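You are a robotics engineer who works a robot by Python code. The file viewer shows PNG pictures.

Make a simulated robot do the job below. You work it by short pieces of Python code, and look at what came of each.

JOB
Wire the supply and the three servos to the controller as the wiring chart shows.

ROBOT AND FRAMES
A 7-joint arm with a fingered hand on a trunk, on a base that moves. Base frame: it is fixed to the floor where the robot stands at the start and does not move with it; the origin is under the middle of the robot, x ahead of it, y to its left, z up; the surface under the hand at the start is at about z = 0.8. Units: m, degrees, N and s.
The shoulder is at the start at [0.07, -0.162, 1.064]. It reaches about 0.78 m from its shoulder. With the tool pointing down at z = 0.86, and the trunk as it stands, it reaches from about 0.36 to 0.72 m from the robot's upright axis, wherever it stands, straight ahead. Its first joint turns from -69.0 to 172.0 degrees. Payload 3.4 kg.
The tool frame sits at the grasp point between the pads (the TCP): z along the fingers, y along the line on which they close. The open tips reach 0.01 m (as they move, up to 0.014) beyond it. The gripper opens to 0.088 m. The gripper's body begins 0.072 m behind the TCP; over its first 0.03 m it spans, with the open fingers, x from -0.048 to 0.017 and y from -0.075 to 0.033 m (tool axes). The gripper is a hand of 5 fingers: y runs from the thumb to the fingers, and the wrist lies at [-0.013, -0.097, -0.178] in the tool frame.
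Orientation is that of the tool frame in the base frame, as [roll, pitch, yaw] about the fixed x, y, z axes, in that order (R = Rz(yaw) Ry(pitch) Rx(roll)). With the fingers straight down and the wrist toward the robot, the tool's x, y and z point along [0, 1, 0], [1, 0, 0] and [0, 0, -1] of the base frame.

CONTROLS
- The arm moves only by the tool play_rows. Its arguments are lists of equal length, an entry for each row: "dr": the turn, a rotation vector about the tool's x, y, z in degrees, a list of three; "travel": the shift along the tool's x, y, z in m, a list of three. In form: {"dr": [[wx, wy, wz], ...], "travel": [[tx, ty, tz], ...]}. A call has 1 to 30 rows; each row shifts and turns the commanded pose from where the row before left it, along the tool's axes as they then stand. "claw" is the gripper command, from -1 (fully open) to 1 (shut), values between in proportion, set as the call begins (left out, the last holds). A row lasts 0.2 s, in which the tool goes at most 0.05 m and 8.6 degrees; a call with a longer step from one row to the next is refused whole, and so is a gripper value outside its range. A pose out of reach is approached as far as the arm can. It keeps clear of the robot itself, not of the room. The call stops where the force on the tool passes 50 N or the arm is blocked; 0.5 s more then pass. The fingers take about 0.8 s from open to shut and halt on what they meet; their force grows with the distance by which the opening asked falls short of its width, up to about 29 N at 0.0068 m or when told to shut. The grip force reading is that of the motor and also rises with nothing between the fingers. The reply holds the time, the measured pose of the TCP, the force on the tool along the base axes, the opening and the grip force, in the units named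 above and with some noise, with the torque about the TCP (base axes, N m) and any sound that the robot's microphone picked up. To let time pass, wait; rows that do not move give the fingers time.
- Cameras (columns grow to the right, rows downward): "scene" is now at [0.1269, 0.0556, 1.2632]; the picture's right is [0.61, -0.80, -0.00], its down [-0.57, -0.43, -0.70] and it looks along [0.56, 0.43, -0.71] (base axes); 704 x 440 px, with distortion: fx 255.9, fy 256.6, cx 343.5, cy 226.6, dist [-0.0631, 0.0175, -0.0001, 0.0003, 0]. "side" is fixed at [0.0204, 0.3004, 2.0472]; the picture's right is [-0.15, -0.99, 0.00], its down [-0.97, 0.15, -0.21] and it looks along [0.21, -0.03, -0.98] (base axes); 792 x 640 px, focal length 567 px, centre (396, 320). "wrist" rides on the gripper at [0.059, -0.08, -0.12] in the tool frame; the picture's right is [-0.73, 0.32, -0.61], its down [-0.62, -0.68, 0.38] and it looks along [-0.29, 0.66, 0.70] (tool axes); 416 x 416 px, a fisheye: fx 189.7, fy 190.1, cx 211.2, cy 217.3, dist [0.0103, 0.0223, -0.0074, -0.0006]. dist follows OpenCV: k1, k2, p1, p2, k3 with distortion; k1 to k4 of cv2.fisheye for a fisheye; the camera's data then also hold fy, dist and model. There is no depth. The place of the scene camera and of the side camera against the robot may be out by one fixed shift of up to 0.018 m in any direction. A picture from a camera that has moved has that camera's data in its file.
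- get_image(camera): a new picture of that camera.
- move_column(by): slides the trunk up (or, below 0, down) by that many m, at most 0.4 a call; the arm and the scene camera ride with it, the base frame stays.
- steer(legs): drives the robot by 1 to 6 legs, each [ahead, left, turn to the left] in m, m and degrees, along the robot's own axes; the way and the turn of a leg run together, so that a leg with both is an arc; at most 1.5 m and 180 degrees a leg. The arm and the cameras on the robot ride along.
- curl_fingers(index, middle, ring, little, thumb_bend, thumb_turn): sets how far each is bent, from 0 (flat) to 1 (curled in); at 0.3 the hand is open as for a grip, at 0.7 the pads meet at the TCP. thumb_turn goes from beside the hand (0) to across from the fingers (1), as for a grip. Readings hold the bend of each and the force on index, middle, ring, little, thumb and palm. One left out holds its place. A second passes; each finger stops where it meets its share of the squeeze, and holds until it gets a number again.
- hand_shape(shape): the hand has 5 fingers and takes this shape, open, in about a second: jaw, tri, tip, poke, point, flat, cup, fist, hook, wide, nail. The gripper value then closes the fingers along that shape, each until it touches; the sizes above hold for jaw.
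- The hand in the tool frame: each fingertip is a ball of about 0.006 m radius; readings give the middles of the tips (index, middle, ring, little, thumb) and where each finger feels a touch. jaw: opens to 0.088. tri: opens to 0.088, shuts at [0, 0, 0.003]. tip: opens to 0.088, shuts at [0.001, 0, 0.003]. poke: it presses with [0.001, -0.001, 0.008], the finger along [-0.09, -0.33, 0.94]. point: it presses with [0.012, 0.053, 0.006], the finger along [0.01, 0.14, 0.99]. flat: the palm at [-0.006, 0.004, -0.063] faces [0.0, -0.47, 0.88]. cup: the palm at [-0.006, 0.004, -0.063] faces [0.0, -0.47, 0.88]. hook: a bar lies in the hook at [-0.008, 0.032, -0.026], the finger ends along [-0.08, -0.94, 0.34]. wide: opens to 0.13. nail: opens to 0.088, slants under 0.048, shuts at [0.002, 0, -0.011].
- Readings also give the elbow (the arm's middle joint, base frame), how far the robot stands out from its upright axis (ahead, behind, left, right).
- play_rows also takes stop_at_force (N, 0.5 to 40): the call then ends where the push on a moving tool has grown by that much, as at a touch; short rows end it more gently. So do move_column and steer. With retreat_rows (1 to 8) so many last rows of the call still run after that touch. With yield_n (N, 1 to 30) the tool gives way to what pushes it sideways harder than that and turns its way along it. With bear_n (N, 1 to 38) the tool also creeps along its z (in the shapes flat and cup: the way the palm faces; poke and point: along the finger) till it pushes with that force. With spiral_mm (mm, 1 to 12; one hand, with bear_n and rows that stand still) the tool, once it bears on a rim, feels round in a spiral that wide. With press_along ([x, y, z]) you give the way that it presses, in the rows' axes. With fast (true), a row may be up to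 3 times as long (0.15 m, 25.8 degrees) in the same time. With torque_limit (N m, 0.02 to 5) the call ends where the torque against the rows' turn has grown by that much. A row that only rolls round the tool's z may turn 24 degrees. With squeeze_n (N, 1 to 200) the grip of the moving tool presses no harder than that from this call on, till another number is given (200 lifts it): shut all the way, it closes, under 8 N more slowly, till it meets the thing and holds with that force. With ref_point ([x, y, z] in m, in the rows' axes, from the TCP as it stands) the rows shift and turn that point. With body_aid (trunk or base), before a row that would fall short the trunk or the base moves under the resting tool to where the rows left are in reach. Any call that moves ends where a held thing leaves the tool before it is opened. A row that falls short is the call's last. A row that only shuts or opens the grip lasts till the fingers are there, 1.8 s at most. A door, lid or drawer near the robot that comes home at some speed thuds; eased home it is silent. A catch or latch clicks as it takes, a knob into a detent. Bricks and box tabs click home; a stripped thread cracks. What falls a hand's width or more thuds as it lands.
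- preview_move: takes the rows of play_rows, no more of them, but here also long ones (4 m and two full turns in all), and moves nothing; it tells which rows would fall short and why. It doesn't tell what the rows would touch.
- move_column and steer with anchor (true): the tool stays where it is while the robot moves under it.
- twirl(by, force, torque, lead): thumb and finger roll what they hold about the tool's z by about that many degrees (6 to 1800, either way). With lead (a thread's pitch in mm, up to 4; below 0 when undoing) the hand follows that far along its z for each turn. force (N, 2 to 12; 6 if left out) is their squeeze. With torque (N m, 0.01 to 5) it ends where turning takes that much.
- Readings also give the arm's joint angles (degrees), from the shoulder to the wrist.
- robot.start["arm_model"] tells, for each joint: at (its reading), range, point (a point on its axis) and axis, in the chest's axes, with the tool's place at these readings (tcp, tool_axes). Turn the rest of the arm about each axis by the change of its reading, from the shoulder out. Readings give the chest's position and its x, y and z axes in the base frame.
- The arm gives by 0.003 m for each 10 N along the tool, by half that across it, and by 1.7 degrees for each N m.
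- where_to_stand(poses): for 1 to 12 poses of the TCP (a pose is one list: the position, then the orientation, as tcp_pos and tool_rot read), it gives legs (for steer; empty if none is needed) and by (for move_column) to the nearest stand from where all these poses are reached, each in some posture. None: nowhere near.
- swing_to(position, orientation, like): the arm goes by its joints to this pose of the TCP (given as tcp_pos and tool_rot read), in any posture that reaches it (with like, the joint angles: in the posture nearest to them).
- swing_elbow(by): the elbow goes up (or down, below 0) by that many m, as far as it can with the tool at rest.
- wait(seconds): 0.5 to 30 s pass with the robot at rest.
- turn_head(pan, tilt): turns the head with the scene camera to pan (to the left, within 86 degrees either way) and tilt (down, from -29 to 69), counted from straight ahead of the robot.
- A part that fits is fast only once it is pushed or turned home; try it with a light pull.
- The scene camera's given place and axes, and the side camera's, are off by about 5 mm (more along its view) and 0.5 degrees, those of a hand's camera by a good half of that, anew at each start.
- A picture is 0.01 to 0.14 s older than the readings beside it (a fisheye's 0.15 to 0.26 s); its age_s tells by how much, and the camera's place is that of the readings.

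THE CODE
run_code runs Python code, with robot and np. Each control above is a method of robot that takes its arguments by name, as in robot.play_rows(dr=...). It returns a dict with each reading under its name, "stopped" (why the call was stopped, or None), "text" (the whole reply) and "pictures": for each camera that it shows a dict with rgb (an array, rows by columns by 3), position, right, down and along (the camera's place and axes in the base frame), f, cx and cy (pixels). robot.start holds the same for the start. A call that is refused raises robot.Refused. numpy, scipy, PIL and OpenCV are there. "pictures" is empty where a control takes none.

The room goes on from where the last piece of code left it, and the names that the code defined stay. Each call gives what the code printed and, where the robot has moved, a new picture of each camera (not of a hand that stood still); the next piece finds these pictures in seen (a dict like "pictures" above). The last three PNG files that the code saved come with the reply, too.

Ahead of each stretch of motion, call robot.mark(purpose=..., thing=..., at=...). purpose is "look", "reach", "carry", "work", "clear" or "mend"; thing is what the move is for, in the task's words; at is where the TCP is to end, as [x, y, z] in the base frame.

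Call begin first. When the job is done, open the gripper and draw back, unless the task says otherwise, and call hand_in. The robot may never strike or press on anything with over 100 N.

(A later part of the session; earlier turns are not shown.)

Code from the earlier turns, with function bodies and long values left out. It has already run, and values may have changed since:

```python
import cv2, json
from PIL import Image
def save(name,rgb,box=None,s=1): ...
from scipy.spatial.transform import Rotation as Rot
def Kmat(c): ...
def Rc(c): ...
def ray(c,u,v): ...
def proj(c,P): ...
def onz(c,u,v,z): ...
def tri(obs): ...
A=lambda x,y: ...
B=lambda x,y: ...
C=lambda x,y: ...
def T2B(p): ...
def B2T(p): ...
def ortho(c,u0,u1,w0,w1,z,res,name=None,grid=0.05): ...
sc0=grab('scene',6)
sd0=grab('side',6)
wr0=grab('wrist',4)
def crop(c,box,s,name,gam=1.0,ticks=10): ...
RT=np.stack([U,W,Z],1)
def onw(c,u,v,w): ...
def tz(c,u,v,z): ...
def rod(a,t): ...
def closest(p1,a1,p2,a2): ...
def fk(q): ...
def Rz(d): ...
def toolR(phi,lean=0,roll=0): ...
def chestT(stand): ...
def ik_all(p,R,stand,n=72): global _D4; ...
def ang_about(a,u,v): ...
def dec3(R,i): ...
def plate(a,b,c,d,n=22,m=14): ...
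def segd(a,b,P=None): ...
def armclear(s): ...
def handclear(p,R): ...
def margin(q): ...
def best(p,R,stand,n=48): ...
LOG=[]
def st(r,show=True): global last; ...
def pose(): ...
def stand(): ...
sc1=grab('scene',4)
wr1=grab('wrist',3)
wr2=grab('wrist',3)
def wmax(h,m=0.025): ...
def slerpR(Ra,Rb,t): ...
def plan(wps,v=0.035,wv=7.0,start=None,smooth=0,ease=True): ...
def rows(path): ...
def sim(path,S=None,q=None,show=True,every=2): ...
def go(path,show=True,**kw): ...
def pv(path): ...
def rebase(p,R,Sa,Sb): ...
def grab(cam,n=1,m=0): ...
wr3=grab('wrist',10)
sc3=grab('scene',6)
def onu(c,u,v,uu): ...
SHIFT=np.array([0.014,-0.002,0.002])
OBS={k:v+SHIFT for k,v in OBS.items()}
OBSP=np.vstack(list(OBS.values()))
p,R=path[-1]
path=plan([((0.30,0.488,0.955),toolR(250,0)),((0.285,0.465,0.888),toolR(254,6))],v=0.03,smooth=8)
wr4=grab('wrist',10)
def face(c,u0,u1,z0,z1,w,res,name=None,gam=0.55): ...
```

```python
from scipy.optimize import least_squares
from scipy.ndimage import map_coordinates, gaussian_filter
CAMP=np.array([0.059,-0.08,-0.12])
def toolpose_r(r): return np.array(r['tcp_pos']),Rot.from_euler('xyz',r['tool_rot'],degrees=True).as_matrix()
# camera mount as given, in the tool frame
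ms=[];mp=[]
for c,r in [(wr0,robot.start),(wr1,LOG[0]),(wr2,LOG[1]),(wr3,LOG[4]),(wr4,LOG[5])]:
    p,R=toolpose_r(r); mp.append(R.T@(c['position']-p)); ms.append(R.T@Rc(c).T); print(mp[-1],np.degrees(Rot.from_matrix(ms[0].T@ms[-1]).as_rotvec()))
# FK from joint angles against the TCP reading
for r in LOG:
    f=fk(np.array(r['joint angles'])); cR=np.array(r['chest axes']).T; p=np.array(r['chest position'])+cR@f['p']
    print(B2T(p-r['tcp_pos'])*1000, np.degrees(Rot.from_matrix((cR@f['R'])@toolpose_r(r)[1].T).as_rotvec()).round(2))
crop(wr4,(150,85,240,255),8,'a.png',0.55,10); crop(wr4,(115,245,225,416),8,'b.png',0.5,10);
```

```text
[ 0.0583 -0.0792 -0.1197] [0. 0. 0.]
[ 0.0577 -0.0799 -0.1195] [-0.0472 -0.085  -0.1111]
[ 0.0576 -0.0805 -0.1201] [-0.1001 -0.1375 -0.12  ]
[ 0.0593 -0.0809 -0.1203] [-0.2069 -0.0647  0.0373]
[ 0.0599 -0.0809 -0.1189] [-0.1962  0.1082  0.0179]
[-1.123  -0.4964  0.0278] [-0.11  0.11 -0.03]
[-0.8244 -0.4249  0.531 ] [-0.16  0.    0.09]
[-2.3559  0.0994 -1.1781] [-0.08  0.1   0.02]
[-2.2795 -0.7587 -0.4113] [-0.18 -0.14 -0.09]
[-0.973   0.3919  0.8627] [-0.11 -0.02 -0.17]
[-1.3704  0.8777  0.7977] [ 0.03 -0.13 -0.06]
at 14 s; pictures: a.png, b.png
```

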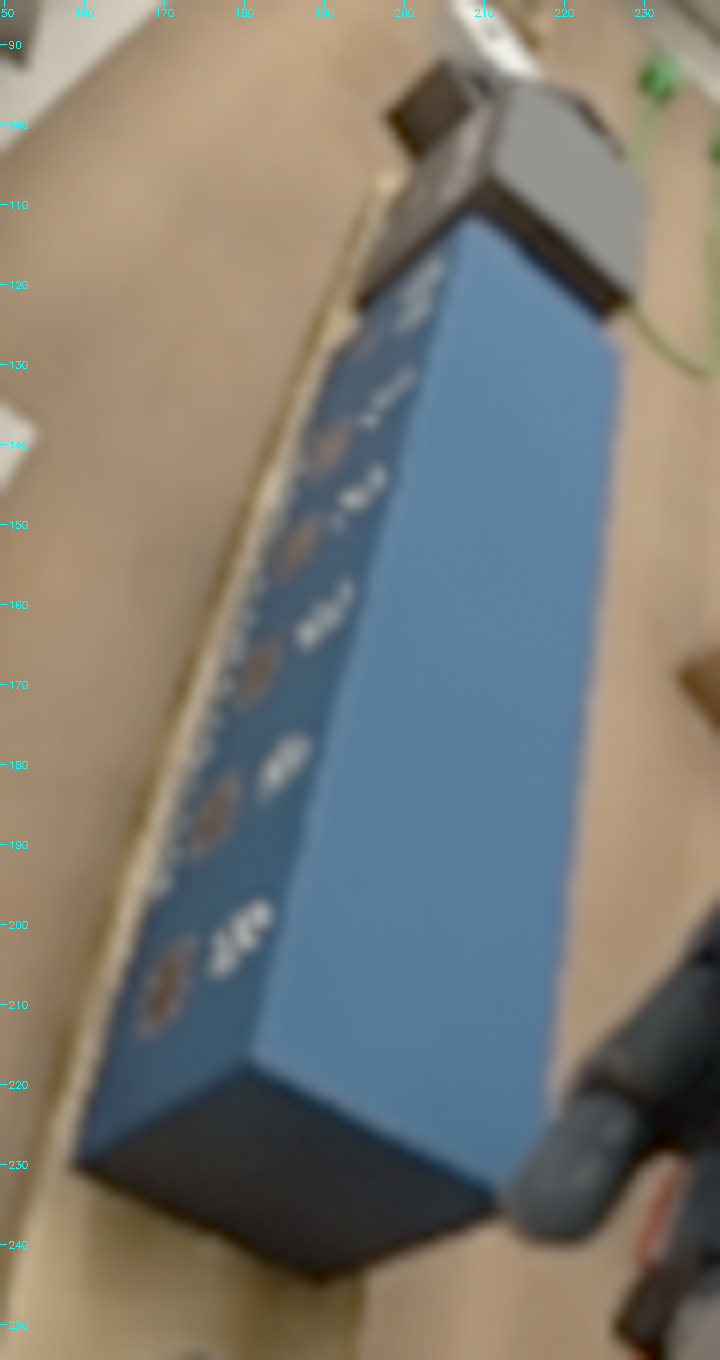

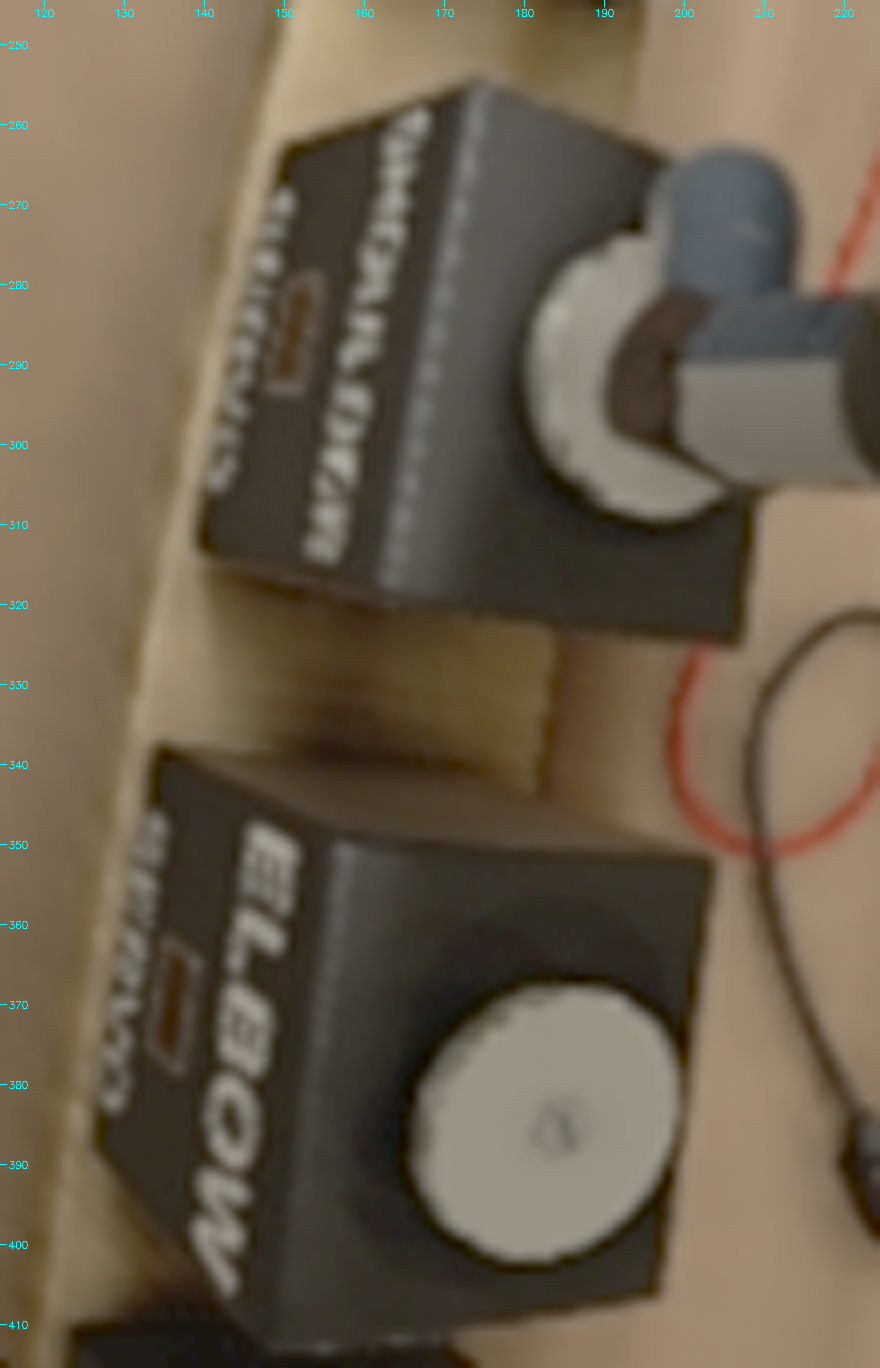

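```python
print(wr1['position']-wr2['position'], np.degrees(Rot.from_matrix(Rc(wr1)@Rc(wr2).T).as_rotvec()))
MP=np.mean(mp,0); MR=Rot.from_matrix(np.array(ms)).mean().as_matrix(); print(MP)
def tool_from_cam(c):
    "TCP pose (table frame) from the uncorrected wrist camera data"
    R=Rc(c).T@MR.T; return B2T(c['position']-R@MP),RT.T@R
PAR=dict(th=(0,1),w0=(0.452,.01),hb=(0.808,.01),s0=(-0.06,.01),s1=(0.006,.01),ds=(0.05,.01),hs=(0.86,.01),c0=(0.028,.01),c1=(0.25,.01),dc=(0.05,.01),hc=(0.856,.01),v0=(0.318,.01),vp=(0.082,.01),vw=(0.058,.01),dv=(0.05,.01),hv=(0.862,.01),
 zs=(0.825,.01),k6=(0.051,.01),k1=(0.093,.01),kp=(0.034,.01),hh=(0.868,.01),bh=(0.025,.01))
for n,s in [('w_p',.003),('w_r',.3),('sc_p',.005),('sc_r',.5),('sd_p',.005),('sd_r',.5),('sh',.012)]:
    for i in range(3): PAR[n+str(i)]=(0,s)
NAMES=list(PAR); X0=np.array([PAR[n][0] for n in NAMES]); SG=np.array([PAR[n][1] for n in NAMES])
def D(x): return dict(zip(NAMES,x))
def kind(c): return 'w' if c.get('model')=='fisheye' else ('sc' if c.get('model')=='radial' else 'sd')
def cor(c,d=None):
    d=CAL if d is None else d; k=kind(c); g=lambda n:np.array([d[n+'0'],d[n+'1'],d[n+'2']])
    M=Rc(c).T; p=c['position']+M@g(k+'_p')+(g('sh') if k!='w' else 0)
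    M=M@Rot.from_rotvec(np.radians(g(k+'_r'))).as_matrix()
    o=dict(c); o['position']=p; o['right'],o['down'],o['along']=M.T; return o
def BD(d,a,b,z):
    "board coordinates -> table frame"
    t=np.radians(d['th']); a=np.asarray(a,float)-0.22
    return np.stack([0.22+a*np.cos(t)-b*np.sin(t),d['w0']+a*np.sin(t)+b*np.cos(t),z+0*a],-1)
def boxes(d):
    Bx={'S':(d['s0'],d['s1'],d['ds'],d['hs']),'C':(d['c0'],d['c1'],d['dc'],d['hc'])}
    for i in range(3): Bx['V%d'%(i+1)]=(d['v0']+i*d['vp']-d['vw']/2,d['v0']+i*d['vp']+d['vw']/2,d['dv'],d['hv'])
    return Bx
def point(d,n):
    if n=='sup': return BD(d,(d['s0']+d['s1'])/2,0,d['zs'])
    if n=='6V': return BD(d,d['k6'],0,d['zs'])
    if n[0]=='k': return BD(d,d['k1']+(int(n[1])-1)*d['kp'],0,d['zs'])
    if n[0]=='v': return BD(d,d['v0']+(int(n[1])-1)*d['vp'],0,d['zs'])
    if n[0]=='h': return BD(d,d['v0']+(int(n[1])-1)*d['vp'],d['bh'],d['hh'])
    b,s=n.split('.'); a0,a1,dp,h=boxes(d)[b]
    return BD(d,a0 if 'L' in s else a1,0 if 'F' in s else dp,h if 't' in s else d['hb'])
PO=[(wr4,{'k5':(169.8,207.7),'k4':(176.2,186.6),'k3':(181.7,168.5),'k2':(186.5,153),'k1':(190.7,140.3),'6V':(195.3,126.5),'v1':(151.3,286.2),'v2':(136.1,370.1),'h2':(183.9,385.6),'C.FRt':(180.5,217),'C.FRb':(158.6,230),'C.BRb':(189.5,244.7),'C.BLt':(227.3,128.5),'C.FLt':(207.5,110.8),'S.FRt':(210.5,106.5),'S.BRt':(229,122),
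  'V1.FLb':(149.4,262.7),'V1.FLt':(174.3,254),'V1.FRb':(139.2,313.5),'V1.FRt':(161.7,320),'V1.BRt':(207.3,325.3),'V2.FLb':(133.8,337.5),'V2.FLt':(156,349.3),'V2.BLt':(204,351.7),'V2.BRt':(197.2,406.5),'V2.FRt':(148,413.3),'V2.FRb':(126.2,388)}),
 (wr3,{'C.FRt':(95.5,244.5),'C.BRt':(119.3,241.5),'h1':(116,276),'h2':(127.7,318.7),'h3':(141.3,358.6),'C.BLt':(109.5,155),'C.FLt':(90.5,153.5),'S.BLt':(109,129.5),'S.FLt':(92,128),'V1.BLt':(124,261),'V1.BRt':(130.5,288.7),'V2.BLt':(134.5,301.5),'V2.BRt':(142.3,328.5),'V3.BRt':(156,366.3)}),
 (wr1,{'h1':(59.8,183.3),'h2':(88.2,188.7),'h3':(116.2,194.3),'C.BRt':(39,174),'V3.BRt':(125.3,190.7),'V1.BLt':(53.3,176)}),
 (sc0,{'sup':(328,265.3),'6V':(365.1,268),'k1':(385,269.6),'k2':(401.3,270.8),'S.FLt':(312,254.4),'S.FRt':(344.7,255.6),'C.FLt':(354.8,258.2),'S.FLb':(313.3,269.5),'S.FRb':(343.8,271.5),'C.FLb':(353.7,272.6),'S.BLt':(315.1,235.7),'S.BRt':(345.6,237.6),'C.BLt':(355.6,239.8)}),
 (sc3,{'h1':(462.7,263.5),'h2':(494,263.5),'h3':(525,263.3),'C.FRt':(435.8,274.6),'C.BRt':(433.2,255.6),'C.BLt':(348.7,255.6),'S.BLt':(314.7,255.6),'S.BRt':(340.2,255.6),'S.FLt':(314.6,274.5),'S.FRt':(340.4,274.5),'C.FLt':(348.6,274.6)}),
 (sd0,{'h1':(491,176),'h2':(517.3,153.9),'h3':(543,131.8),'C.FRt':(475.3,205),'C.BRt':(461,189.3),'V1.FLb':(485,201.7),'V2.FLb':(510.7,180.5),'V3.FLb':(535.5,159),'V3.BRt':(543.3,120.3),'V3.FRt':(558.3,134.7),'S.BLt':A(117,822),'S.BRt':A(205,747),'S.FRt':A(263,815),'C.BLt':A(235,724)})]
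def projtool(d,P):
    c=dict(wr4); c['position']=MP; c['right'],c['down'],c['along']=MR.T; return proj(cor(c,d),np.array(P,float))
TO=[((0.0023,0.0178,-0.0092),(219.0,233.3)),((0.002,-0.0182,-0.0107),(205.7,271.0)),((-0.0001,0.0479,0.0015),(221.5,215.7))]
EO=[]
def resid(x,split=False):
    d=D(x); out=[(x-X0)/SG]
    for c,o in PO:
        out.append(((proj(cor(c,d),T2B(np.array([point(d,n) for n in o])))-np.array(list(o.values())))/0.5).ravel())
    out.append(((projtool(d,[t[0] for t in TO])-np.array([t[1] for t in TO]))/1.0).ravel())
    return out if split else np.concatenate(out)
def solve(x):
    s=least_squares(resid,x,x_scale=SG,loss='soft_l1',f_scale=2.0); cov=np.linalg.inv(s.jac.T@s.jac)
    print(' '.join('%s=%.4f(%.4f)'%(n,v,e) for n,v,e in zip(NAMES,s.x,np.sqrt(np.diag(cov))))); return s.x
XS=solve(X0); CAL=D(XS)
for o in resid(XS,True)[1:]: print((o*0.5).round(1))
```

```text
[ 0.0015 -0.0006 -0.0003] [-0.0528 -0.0525 -0.0089]
[ 0.0586 -0.0803 -0.1197]
th=0.6787(0.1948) w0=0.4499(0.0006) hb=0.8068(0.0012) s0=-0.0616(0.0016) s1=0.0037(0.0014) ds=0.0493(0.0006) hs=0.8582(0.0012) c0=0.0247(0.0013) c1=0.2463(0.0007) dc=0.0491(0.0005) hc=0.8548(0.0012) v0=0.3156(0.0006) vp=0.0832(0.0003) vw=0.0572(0.0004) dv=0.0497(0.0004) hv=0.8575(0.0011) zs=0.8249(0.0011) k6=0.0469(0.0016) k1=0.0888(0.0013) kp=0.0335(0.0003) hh=0.8663(0.0013) bh=0.0248(0.0005) w_p0=-0.0015(0.0006) w_p1=-0.0031(0.0008) w_p2=0.0015(0.0012) w_r0=-0.1407(0.1885) w_r1=0.3766(0.1272) w_r2=-0.0122(0.1141) sc_p0=0.0013(0.0042) sc_p1=0.0052(0.0048) sc_p2=-0.0087(0.0033) sc_r0=0.2647(0.3853) sc_r1=0.2877(0.2392) sc_r2=-0.8412(0.2017) sd_p0=-0.0012(0.0046) sd_p1=0.0019(0.0046) sd_p2=-0.0141(0.0058) sd_r0=0.0104(0.2555) sd_r1=0.5105(0.2790) sd_r2=-0.2159(0.2112) sh0=0.0064(0.0043) sh1=-0.0013(0.0052)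 sh2=-0.0087(0.0028)
[ 0.4  0.3  0.1 -0.2  0.1 -0.2  0.1  0.   0.1 -0.  -0.1  0.5 -0.3  0.6  0.1 -0.4  0.3 -0.3  0.1 -0.2 -0.6 -0.3  0.6  0.   0.  -0.4  0.7  0.4  0.3 -1.2  0.2
 -0.2  0.2 -0.7 -0.5  0.6 -0.9 -0.1 -0.1 -0.7  0.   0.5 -0.1  0.   0.6  0.7  0.1  0.2 -0.3 -0.2  0.1 -0.3 -0.2  0.8]
[ 0.9 -0.1  0.   0.3 -0.   0.3 -0.2  0.1  0.2 -0.1 -0.2  0.5 -0.1  0.7 -0.   1.  -0.4  0.6 -0.3 -0.3 -0.1 -0.1 -0.6 -0.3  0.1 -0.1 -0.  -1.3]
[-0.2  0.1 -0.   0.3  0.1  0.4  0.4 -0.3  0.4  0.  -0.8 -0.4]
[ 0.3  0.  -0.3  0.1  0.1 -0.   0.2 -0.1 -0.5 -0.4 -0.5  0.9 -0.1  0.1  0.1 -0.2  0.   0.1  0.  -0.2  0.4  0.3  0.5  0.5  0.3  0.1]
[ 0.1 -0.   0.2 -0.2 -0.  -0.3  0.1 -0.2  0.1  0.2 -0.3  0.3  0.1 -0.3  0.  -0.2 -0.6 -0.2 -0.2 -0.2 -0.1  0.1]
[ 0.1  0.   0.  -0.1  0.1  0.2  0.3 -0.3 -0.2  0.2  0.2  0.6 -0.2  0.2 -0.1  0.5  0.  -0.8  0.1 -0.7 -0.4  0.2 -0.   0.1  0.3 -0.8 -0.4  0.4]
[-0.3  0.1 -0.3 -0.5  0.4 -0.1]
at 14 s; pictures: none, as the robot has not moved
```

```python
crop(wr4,(205,355,270,410),16,'a.png',0.5,5)
im=np.hstack([ortho(cor(c),0.39,0.48,0.575,0.685,0.806,0.0002,None,0.01) for c in (wr4,wr3,sd0)]); Image.fromarray((255*(im/255.)**0.55).astype(np.uint8)).save('b.png')
```

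```text
at 14 s; pictures: a.png, b.png
```

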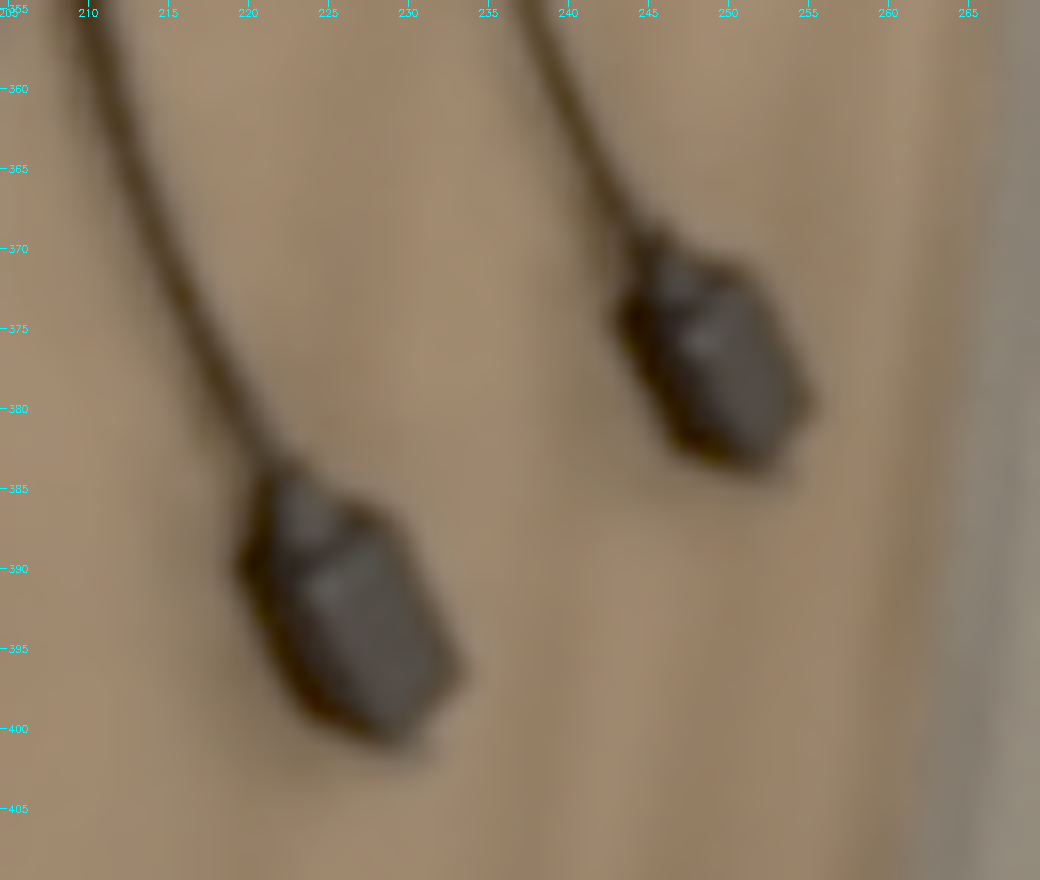

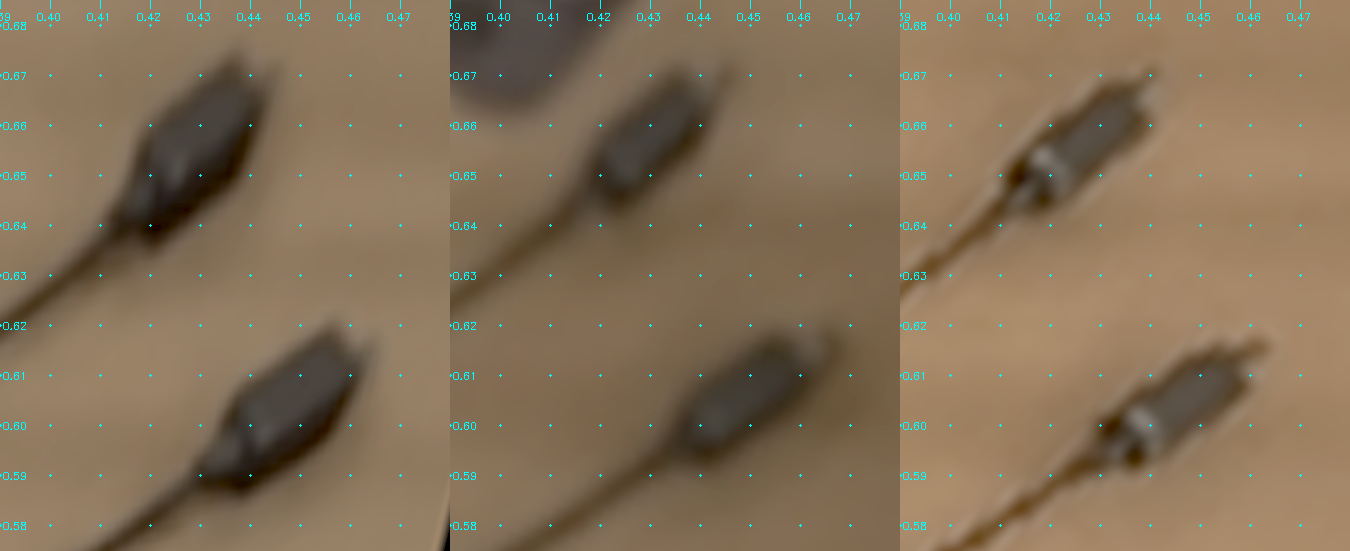

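```python
def toolcam(d=None):
    c=dict(wr4); c['position']=MP; c['right'],c['down'],c['along']=MR.T; return cor(c,d)
def ontool(u,v,ax,val):
    c=toolcam(); d=ray(c,u,v); return c['position']+d*(val-c['position'][ax])/d[ax]
for n,uv in [('thumb tip',(205.7,271)),('thumb IP',(200,291.5)),('thumb MP',(230,295)),('index tip',(219,233.3)),('index DIP',(224,222))]: print(n,ontool(*uv,0,0.002))
crop(sc3,(505,165,625,240),10,'a.png',0.55,10); crop(wr3,(185,175,295,315),8,'b.png',0.55,10)
c=cor(sc3); p,R=tool_from_cam(wr3)
for n,uv in [('thumb tip',(545,215)),('thumb IP',(558,220)),('index tip',(526,200.5)),('index DIP',(520.5,195.5)),('mid knuckle',(542.5,199))]:
    o=R.T@(B2T(c['position'])-p); d=R.T@B2T(ray(c,*uv)); print(n,o+d*(0.002-o[0])/d[0])
```

```text
thumb tip [ 0.002  -0.0193 -0.012 ]
thumb IP [ 0.002  -0.0361 -0.0153]
thumb MP [ 0.002  -0.0413 -0.0457]
index tip [ 0.002   0.018  -0.0095]
index DIP [ 0.002   0.0309 -0.0104]
thumb tip [ 0.002  -0.0176 -0.0035]
thumb IP [ 0.002  -0.0354 -0.0109]
index tip [ 0.002   0.0195 -0.0048]
index DIP [ 0.002   0.0315 -0.0067]
mid knuckle [ 0.002   0.0055 -0.027 ]
at 14 s; pictures: a.png, b.png
```

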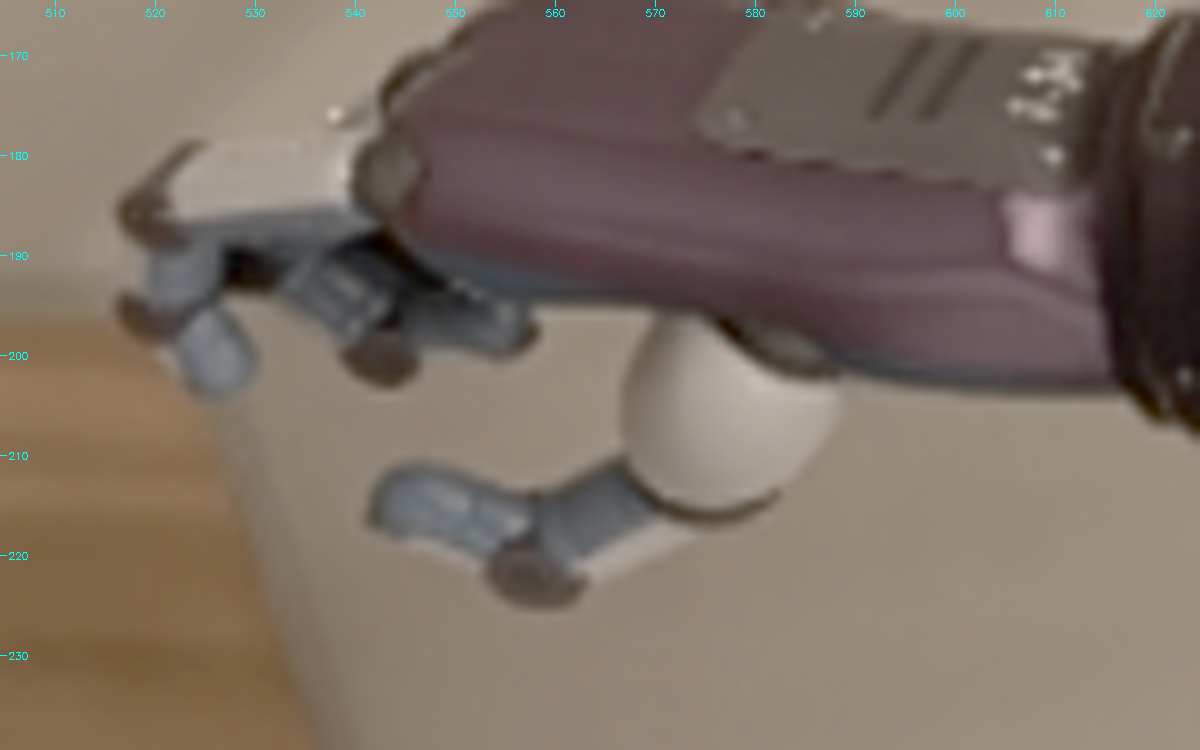

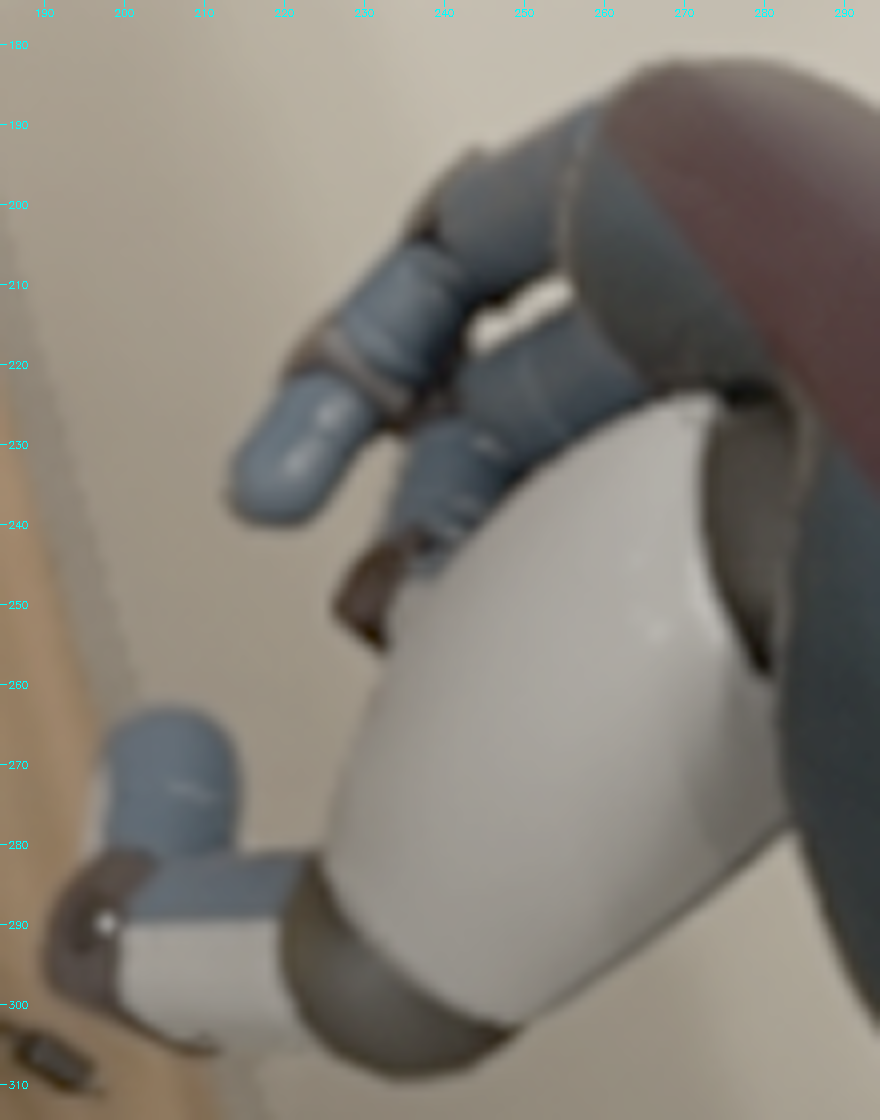

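```python
def vline(obs):
    A_=[];b=[]
    for c,u,v in obs:
        c=cor(c); d=B2T(ray(c,u,v))[:2]; p=B2T(c['position'])[:2]; n=np.array([-d[1],d[0]]); n/=np.linalg.norm(n); A_.append(n); b.append(n@p)
    s=np.linalg.lstsq(np.array(A_),np.array(b),rcond=None)[0]; return s,np.array(A_)@s-b
print(vline([(sd0,500.5,55),(sd0,514,2),(wr0,229.5,59.5),(wr0,281,10),(wr1,149,164),(wr1,168,133),(sc1,514.7,266),(sc1,585,180)]))
PB=np.array([0.4468,0.6035,0.8065])
path=plan([((0.285,0.50,0.925),toolR(245,2)),((0.31,0.56,0.95),toolR(200)),((0.37,0.585,0.95),toolR(120)),((0.43,0.597,0.89),toolR(55,0,8)),(PB+[0,0,0.045],toolR(34,0,8))],v=0.035,wv=8.2,smooth=10); print(len(path)-1); q=sim(path)
sim(plan([(PB+[0,0,0.003],toolR(34,0,8))],start=path[-1]),q=q); pv(path)
```

```text
(array([0.6179, 0.7388]), array([ 0.0016, -0.0018,  0.0005, -0.0008,  0.0034, -0.0031, -0.0022,  0.0024]))
29
0 [0.287 0.477 0.9  ] err 0.000 [ 47.  83. -99. 109. 119. -19. -86.] el [0.47 0.29 1.27] arm 0.041 hand 0.030
2 [0.29  0.512 0.93 ] err 0.000 [  54.   85. -100.  112.  103.  -18.  -53.] el [0.47 0.29 1.28] arm 0.070 hand 0.041
4 [0.299 0.533 0.939] err 0.000 [  56.   85. -100.  114.   70.  -15.   -7.] el [0.47 0.29 1.29] arm 0.075 hand 0.055
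6 [0.308 0.554 0.947] err 0.000 [ 52.  85. -93. 116.  40. -21.  36.] el [0.47 0.29 1.29] arm 0.076 hand 0.077
8 [0.319 0.564 0.95 ] err 0.000 [ 48.  84. -89. 118.  24. -31.  64.] el [0.47 0.29 1.28] arm 0.076 hand 0.093
10 [0.331 0.569 0.95 ] err 0.000 [ 46.  82. -87. 120.  18. -43.  81.] el [0.46 0.3  1.28] arm 0.078 hand 0.094
12 [0.343 0.574 0.95 ] err 0.000 [ 46.  80. -86. 120.  18. -56.  94.] el [0.46 0.31 1.27] arm 0.082 hand 0.101
14 [0.354 0.579 0.95 ] err 0.000 [ 46.  76. -84. 118.  22. -68. 105.] el [0.46 0.32 1.25] arm 0.087 hand 0.114
16 [0.366 0.583 0.95 ] err 0.000 [ 47.  73. -82. 115.  27. -78. 114.] el [0.45 0.34 1.24] arm 0.094 hand 0.121
18 [0.38  0.587 0.94 ] err 0.000 [ 62.  69. -99. 109.  35. -81. 128.] el [0.44 0.37 1.25] arm 0.102 hand 0.090
20 [0.395 0.59  0.925] err 0.000 [  66.   65. -103.  100.   45.  -81.  138.] el [0.43 0.39 1.25] arm 0.111 hand 0.063
22 [0.409 0.593 0.911] err 0.000 [  65.   62. -102.   90.   54.  -81.  145.] el [0.42 0.4  1.25] arm 0.088 hand 0.041
24 [0.424 0.596 0.896] err 0.000 [ 63.  59. -99.  79.  63. -81. 149.] el [0.41 0.41 1.23] arm 0.065 hand 0.026
26 [0.437 0.6   0.873] err 0.000 [ 60.  53. -96.  63.  71. -80. 152.] el [0.39 0.43 1.21] arm 0.043 hand 0.016
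28 [0.447 0.604 0.852] err 0.000 [ 57.  47. -94.  47.  77. -79. 153.] el [0.37 0.44 1.19] arm 0.027 hand 0.013
0 [0.447 0.604 0.83 ] err 0.000 [ 55.  42. -94.  39.  77. -76. 149.] el [0.35 0.45 1.18] arm 0.027 hand 0.013
1 [0.447 0.604 0.81 ] err 0.000 [ 52.  36. -93.  25.  79. -73. 143.] el [0.32 0.46 1.16] arm 0.027 hand 0.013
every row is in reach
fingertips at the last pose, as now bent (base frame): [[0.742, -0.073, 0.86], [0.739, -0.054, 0.892], [0.728, -0.047, 0.899], [0.719, -0.043, 0.905], [0.756, -0.041, 0.866]]
at 14 s; pictures: scene, wrist, side
```

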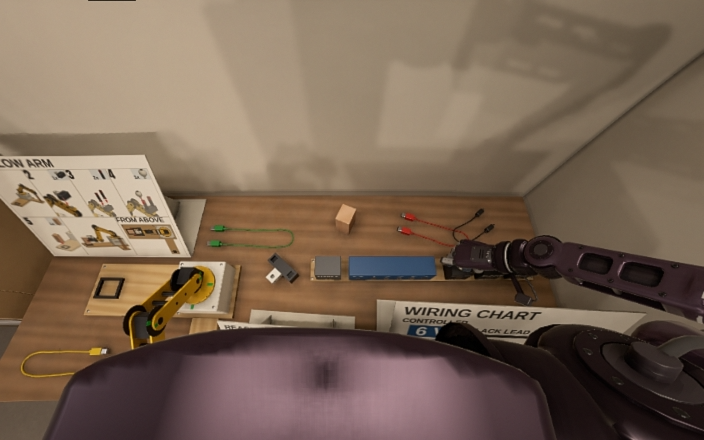

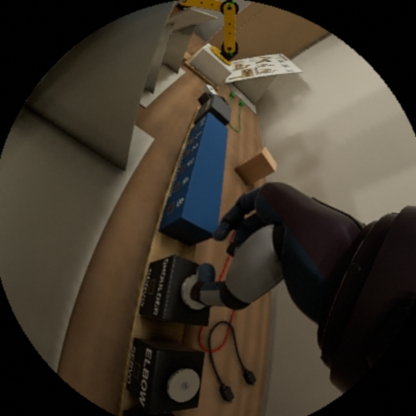

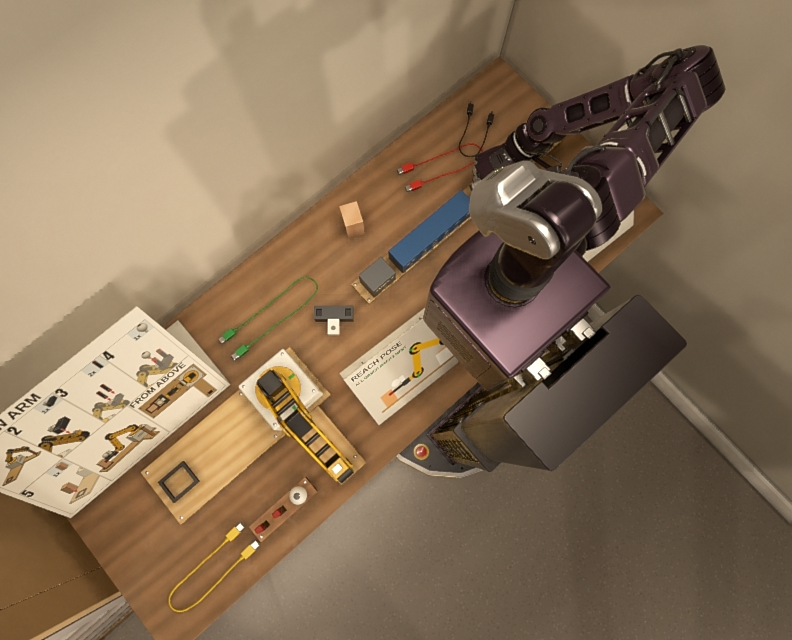

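```python
def segd(a,b,P=None):
    P=OBSP if P is None else P
    d=b-a; t=np.clip((P-a)@d/(d@d+1e-12),0,1); m=np.sqrt(((P-a-t[:,None]*d)**2).sum(1).min())
    return min(m,0.737-max(a[1],b[1]),0.615-max(a[0],b[0]))
robot.mark(purpose='reach',thing='black lead',at=T2B(PB).tolist())
r=robot.hand_shape(shape='tip'); st(r); print(r['fingertips'])
path=plan([((0.285,0.50,0.925),toolR(245,2)),((0.31,0.56,0.95),toolR(200)),((0.37,0.585,0.95),toolR(120)),((0.43,0.597,0.89),toolR(55,0,8)),(PB+[0,0,0.035],toolR(34,0,8))],v=0.035,wv=8.2,smooth=10)
r=go(path,claw=0.42); print(r['fingertips'],r['bend'])
wr5=grab('wrist',8); sc5=grab('scene',4); print(tool_from_cam(wr5))
crop(wr5,(140,170,280,320),8,'a.png',0.55,10); crop(sc5,(420,120,600,290),6,'b.png',0.6,10);
```

```text
t 14.8 stop None p [0.2871 0.4653 0.8879] phi -106.1 zdir [ 0.029  0.095 -0.995] F [-0.4 -0.8  0.6] w 0.0797 gf 0.1
   q [43.8, 82.9, -98.5, 108.7, 122.3, -17.3, -92.8] el [0.465 0.291 1.27 ] stand [ 0.003  0.18  89.976  1.321]
[[0.0, 0.0472, 0.0024], [-0.0087, -0.0022, -0.0395], [-0.0206, -0.0064, -0.0464], [-0.0311, -0.0071, -0.0523], [0.0002, -0.0483, 0.002]]
t 22.1 stop None p [0.4458 0.6028 0.8423] phi 34.3 zdir [-0.079  0.119 -0.99 ] F [-0.4 -0.8  0.7] w 0.0263 gf 0.0
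   q [62.7, 45.6, -109.8, 46.7, 87.2, -73.4, 153.5] el [0.361 0.452 1.202] stand [ 0.002  0.18  89.976  1.319]
[[-0.0002, 0.0182, 0.0029], [-0.0079, -0.0033, -0.0408], [-0.0206, -0.0064, -0.0464], [-0.0311, -0.0071, -0.0523], [-0.0002, -0.02, 0.0024]] [0.58, 0.93, 0.95, 0.96, 0.58, 1.0]
(array([0.4478, 0.6029, 0.8438]), array([[ 0.8268,  0.5569, -0.0784],
       [ 0.5624, -0.8187,  0.1154],
       [ 0.0001, -0.1395, -0.9902]]))
at 22 s; pictures: scene, wrist, side, a.png, b.png
```

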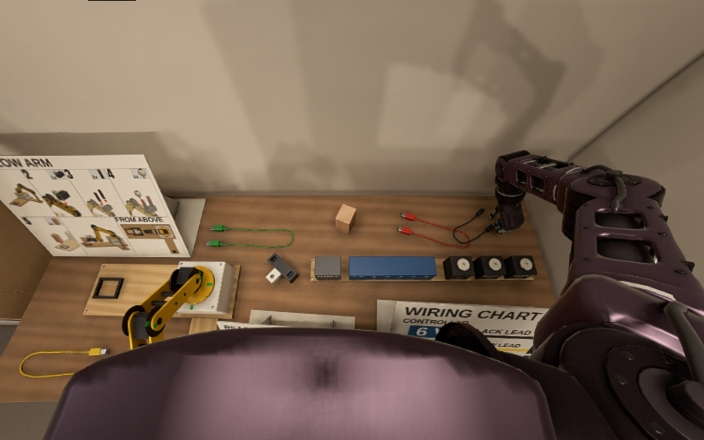

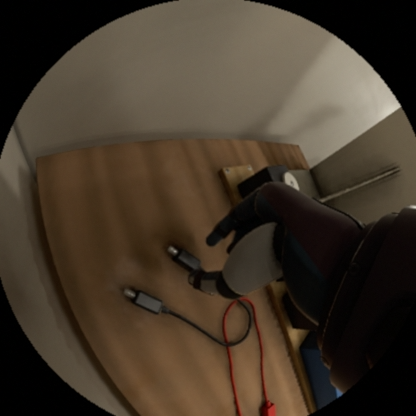

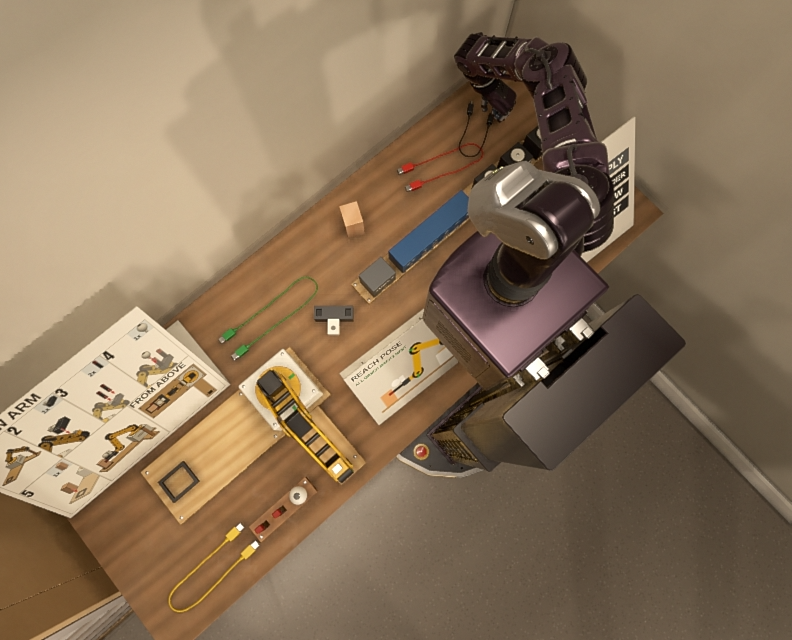

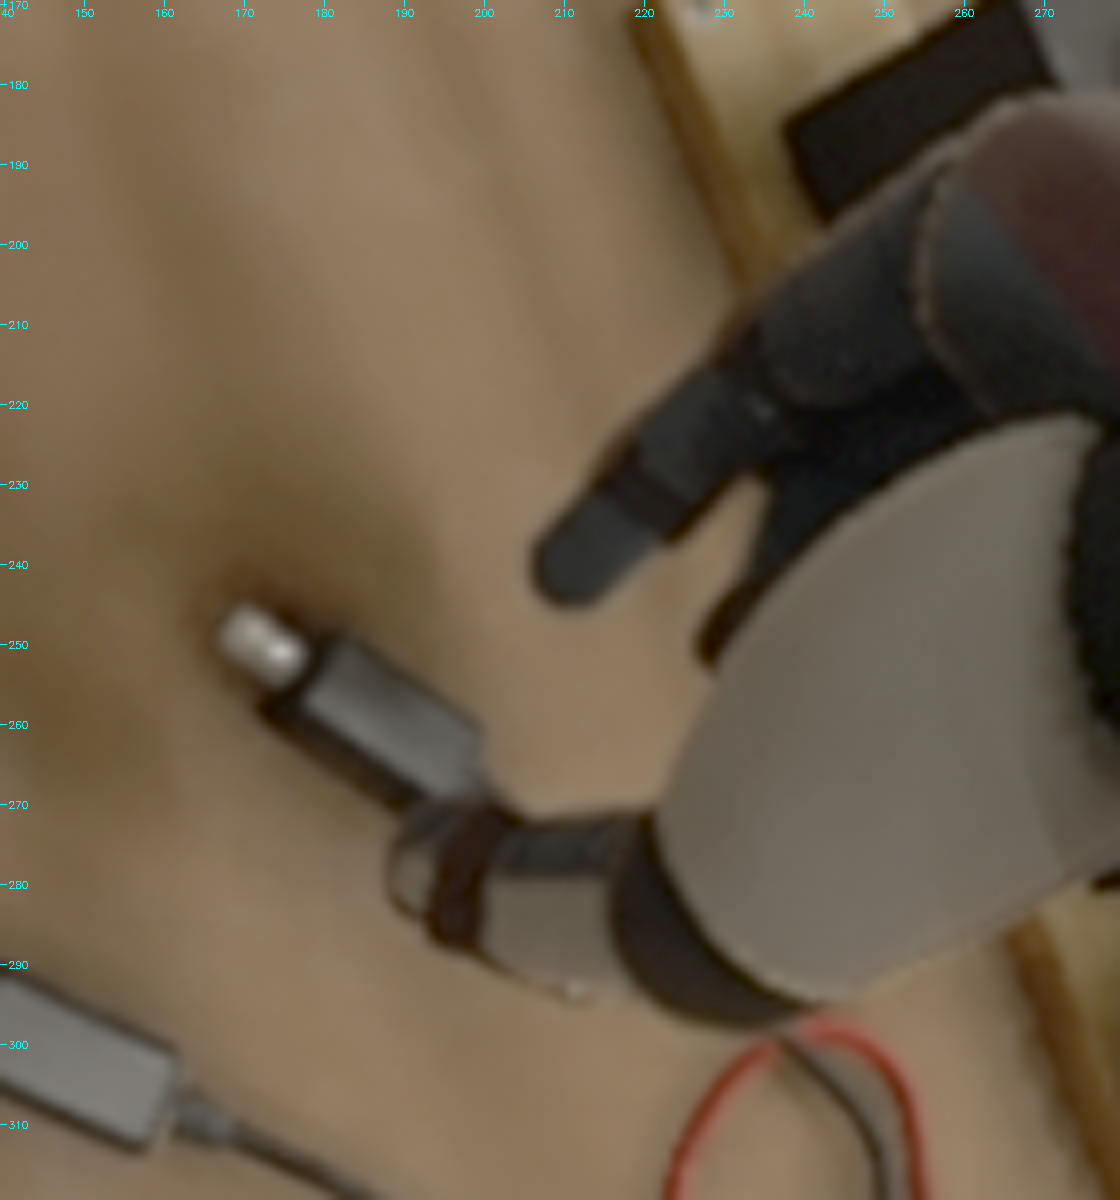

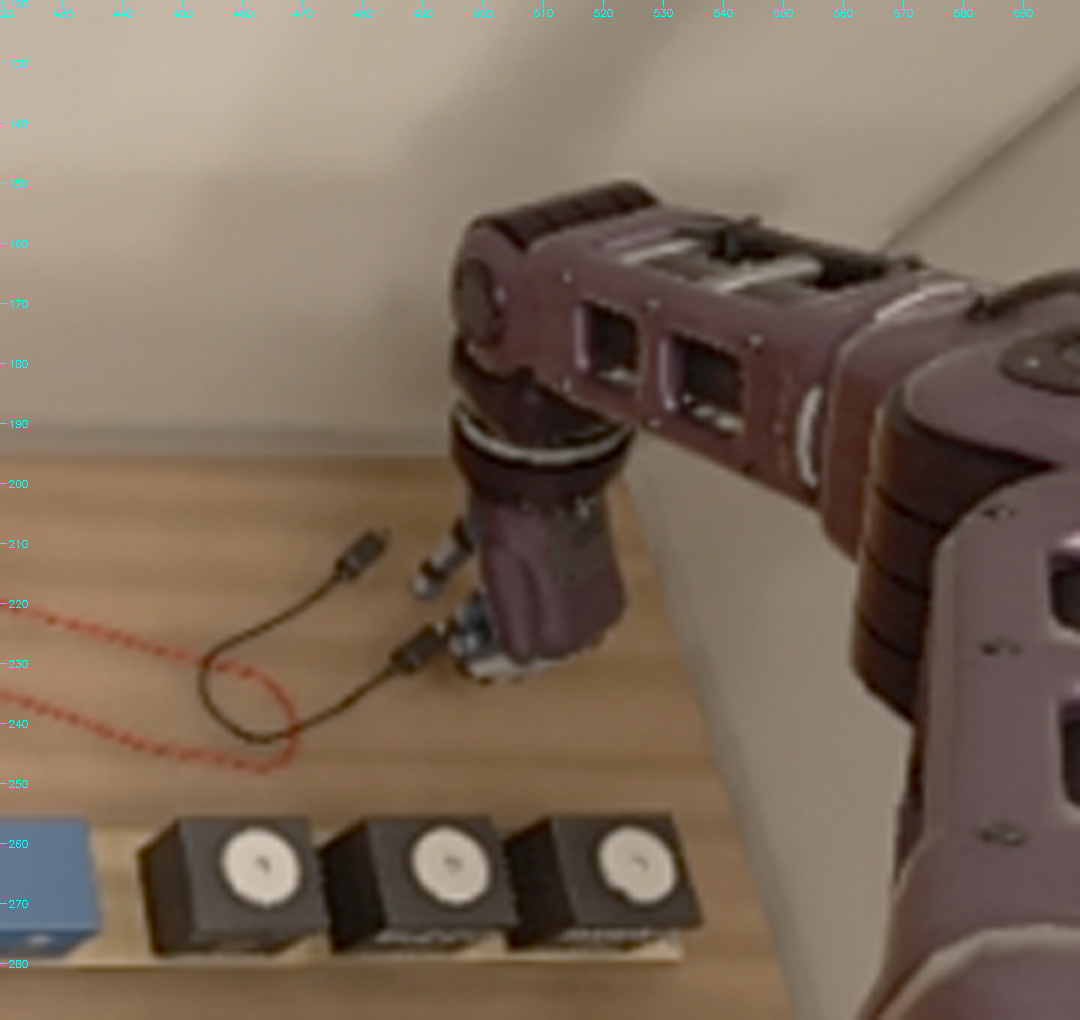

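```python
def plug_lines(P,R,dim):
    "R columns: along the plug (to the tip), left, up; P: middle of the body"
    L,Wd,H,tl,tw,th=dim; seg=[]
    def box(x0,x1,w,h):
        c=lambda i,j,k:np.array([(x0,x1)[i],(-w/2,w/2)[j],(-h/2,h/2)[k]])
        for a in (0,1):
            for b in (0,1): seg.extend([(c(0,a,b),c(1,a,b)),(c(a,0,b),c(a,1,b)),(c(a,b,0),c(a,b,1))])
    box(-L/2,L/2,Wd,H)
    if th>0: box(L/2,L/2+tl,tw,th)
    else:
        for x in (L/2,L/2+tl):
            t=np.linspace(0,2*np.pi,13); pts=np.stack([x+0*t,tw/2*np.cos(t),tw/2*np.sin(t)],1); seg.extend(zip(pts[:-1],pts[1:]))
    return [(P+R@a,P+R@b) for a,b in seg]
def overlay(c,box,s,segs,gam=0.55,col=(0,255,0),tf=T2B,im=None):
    im=crop(c,box,s,None,gam,10 if s<10 else 5) if im is None else im
    for a,b in segs:
        q=(proj(c,tf(np.linspace(a,b,8)))-box[:2]+0.5)*s
        cv2.polylines(im,[np.round(q*16).astype(np.int32)],False,col,1,cv2.LINE_AA,4)
    return im
BLK=(0.022,0.011,0.011,0.0095,0.0055,0)
s1=plug_lines(np.array([0.4287,0.6555,0.8065]),Rz(40),BLK); s2=plug_lines(PB,Rz(33),BLK)
Image.fromarray(overlay(cor(wr5),(115,235,215,325),12,s1+s2)).save('a.png')
crop(wr5,(115,235,215,325),12,'b.png',0.55,5)
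Image.fromarray(overlay(cor(wr4),(210,360,265,410),14,s1+s2)).save('c.png')
```

```text
at 22 s; pictures: a.png, b.png, c.png
```

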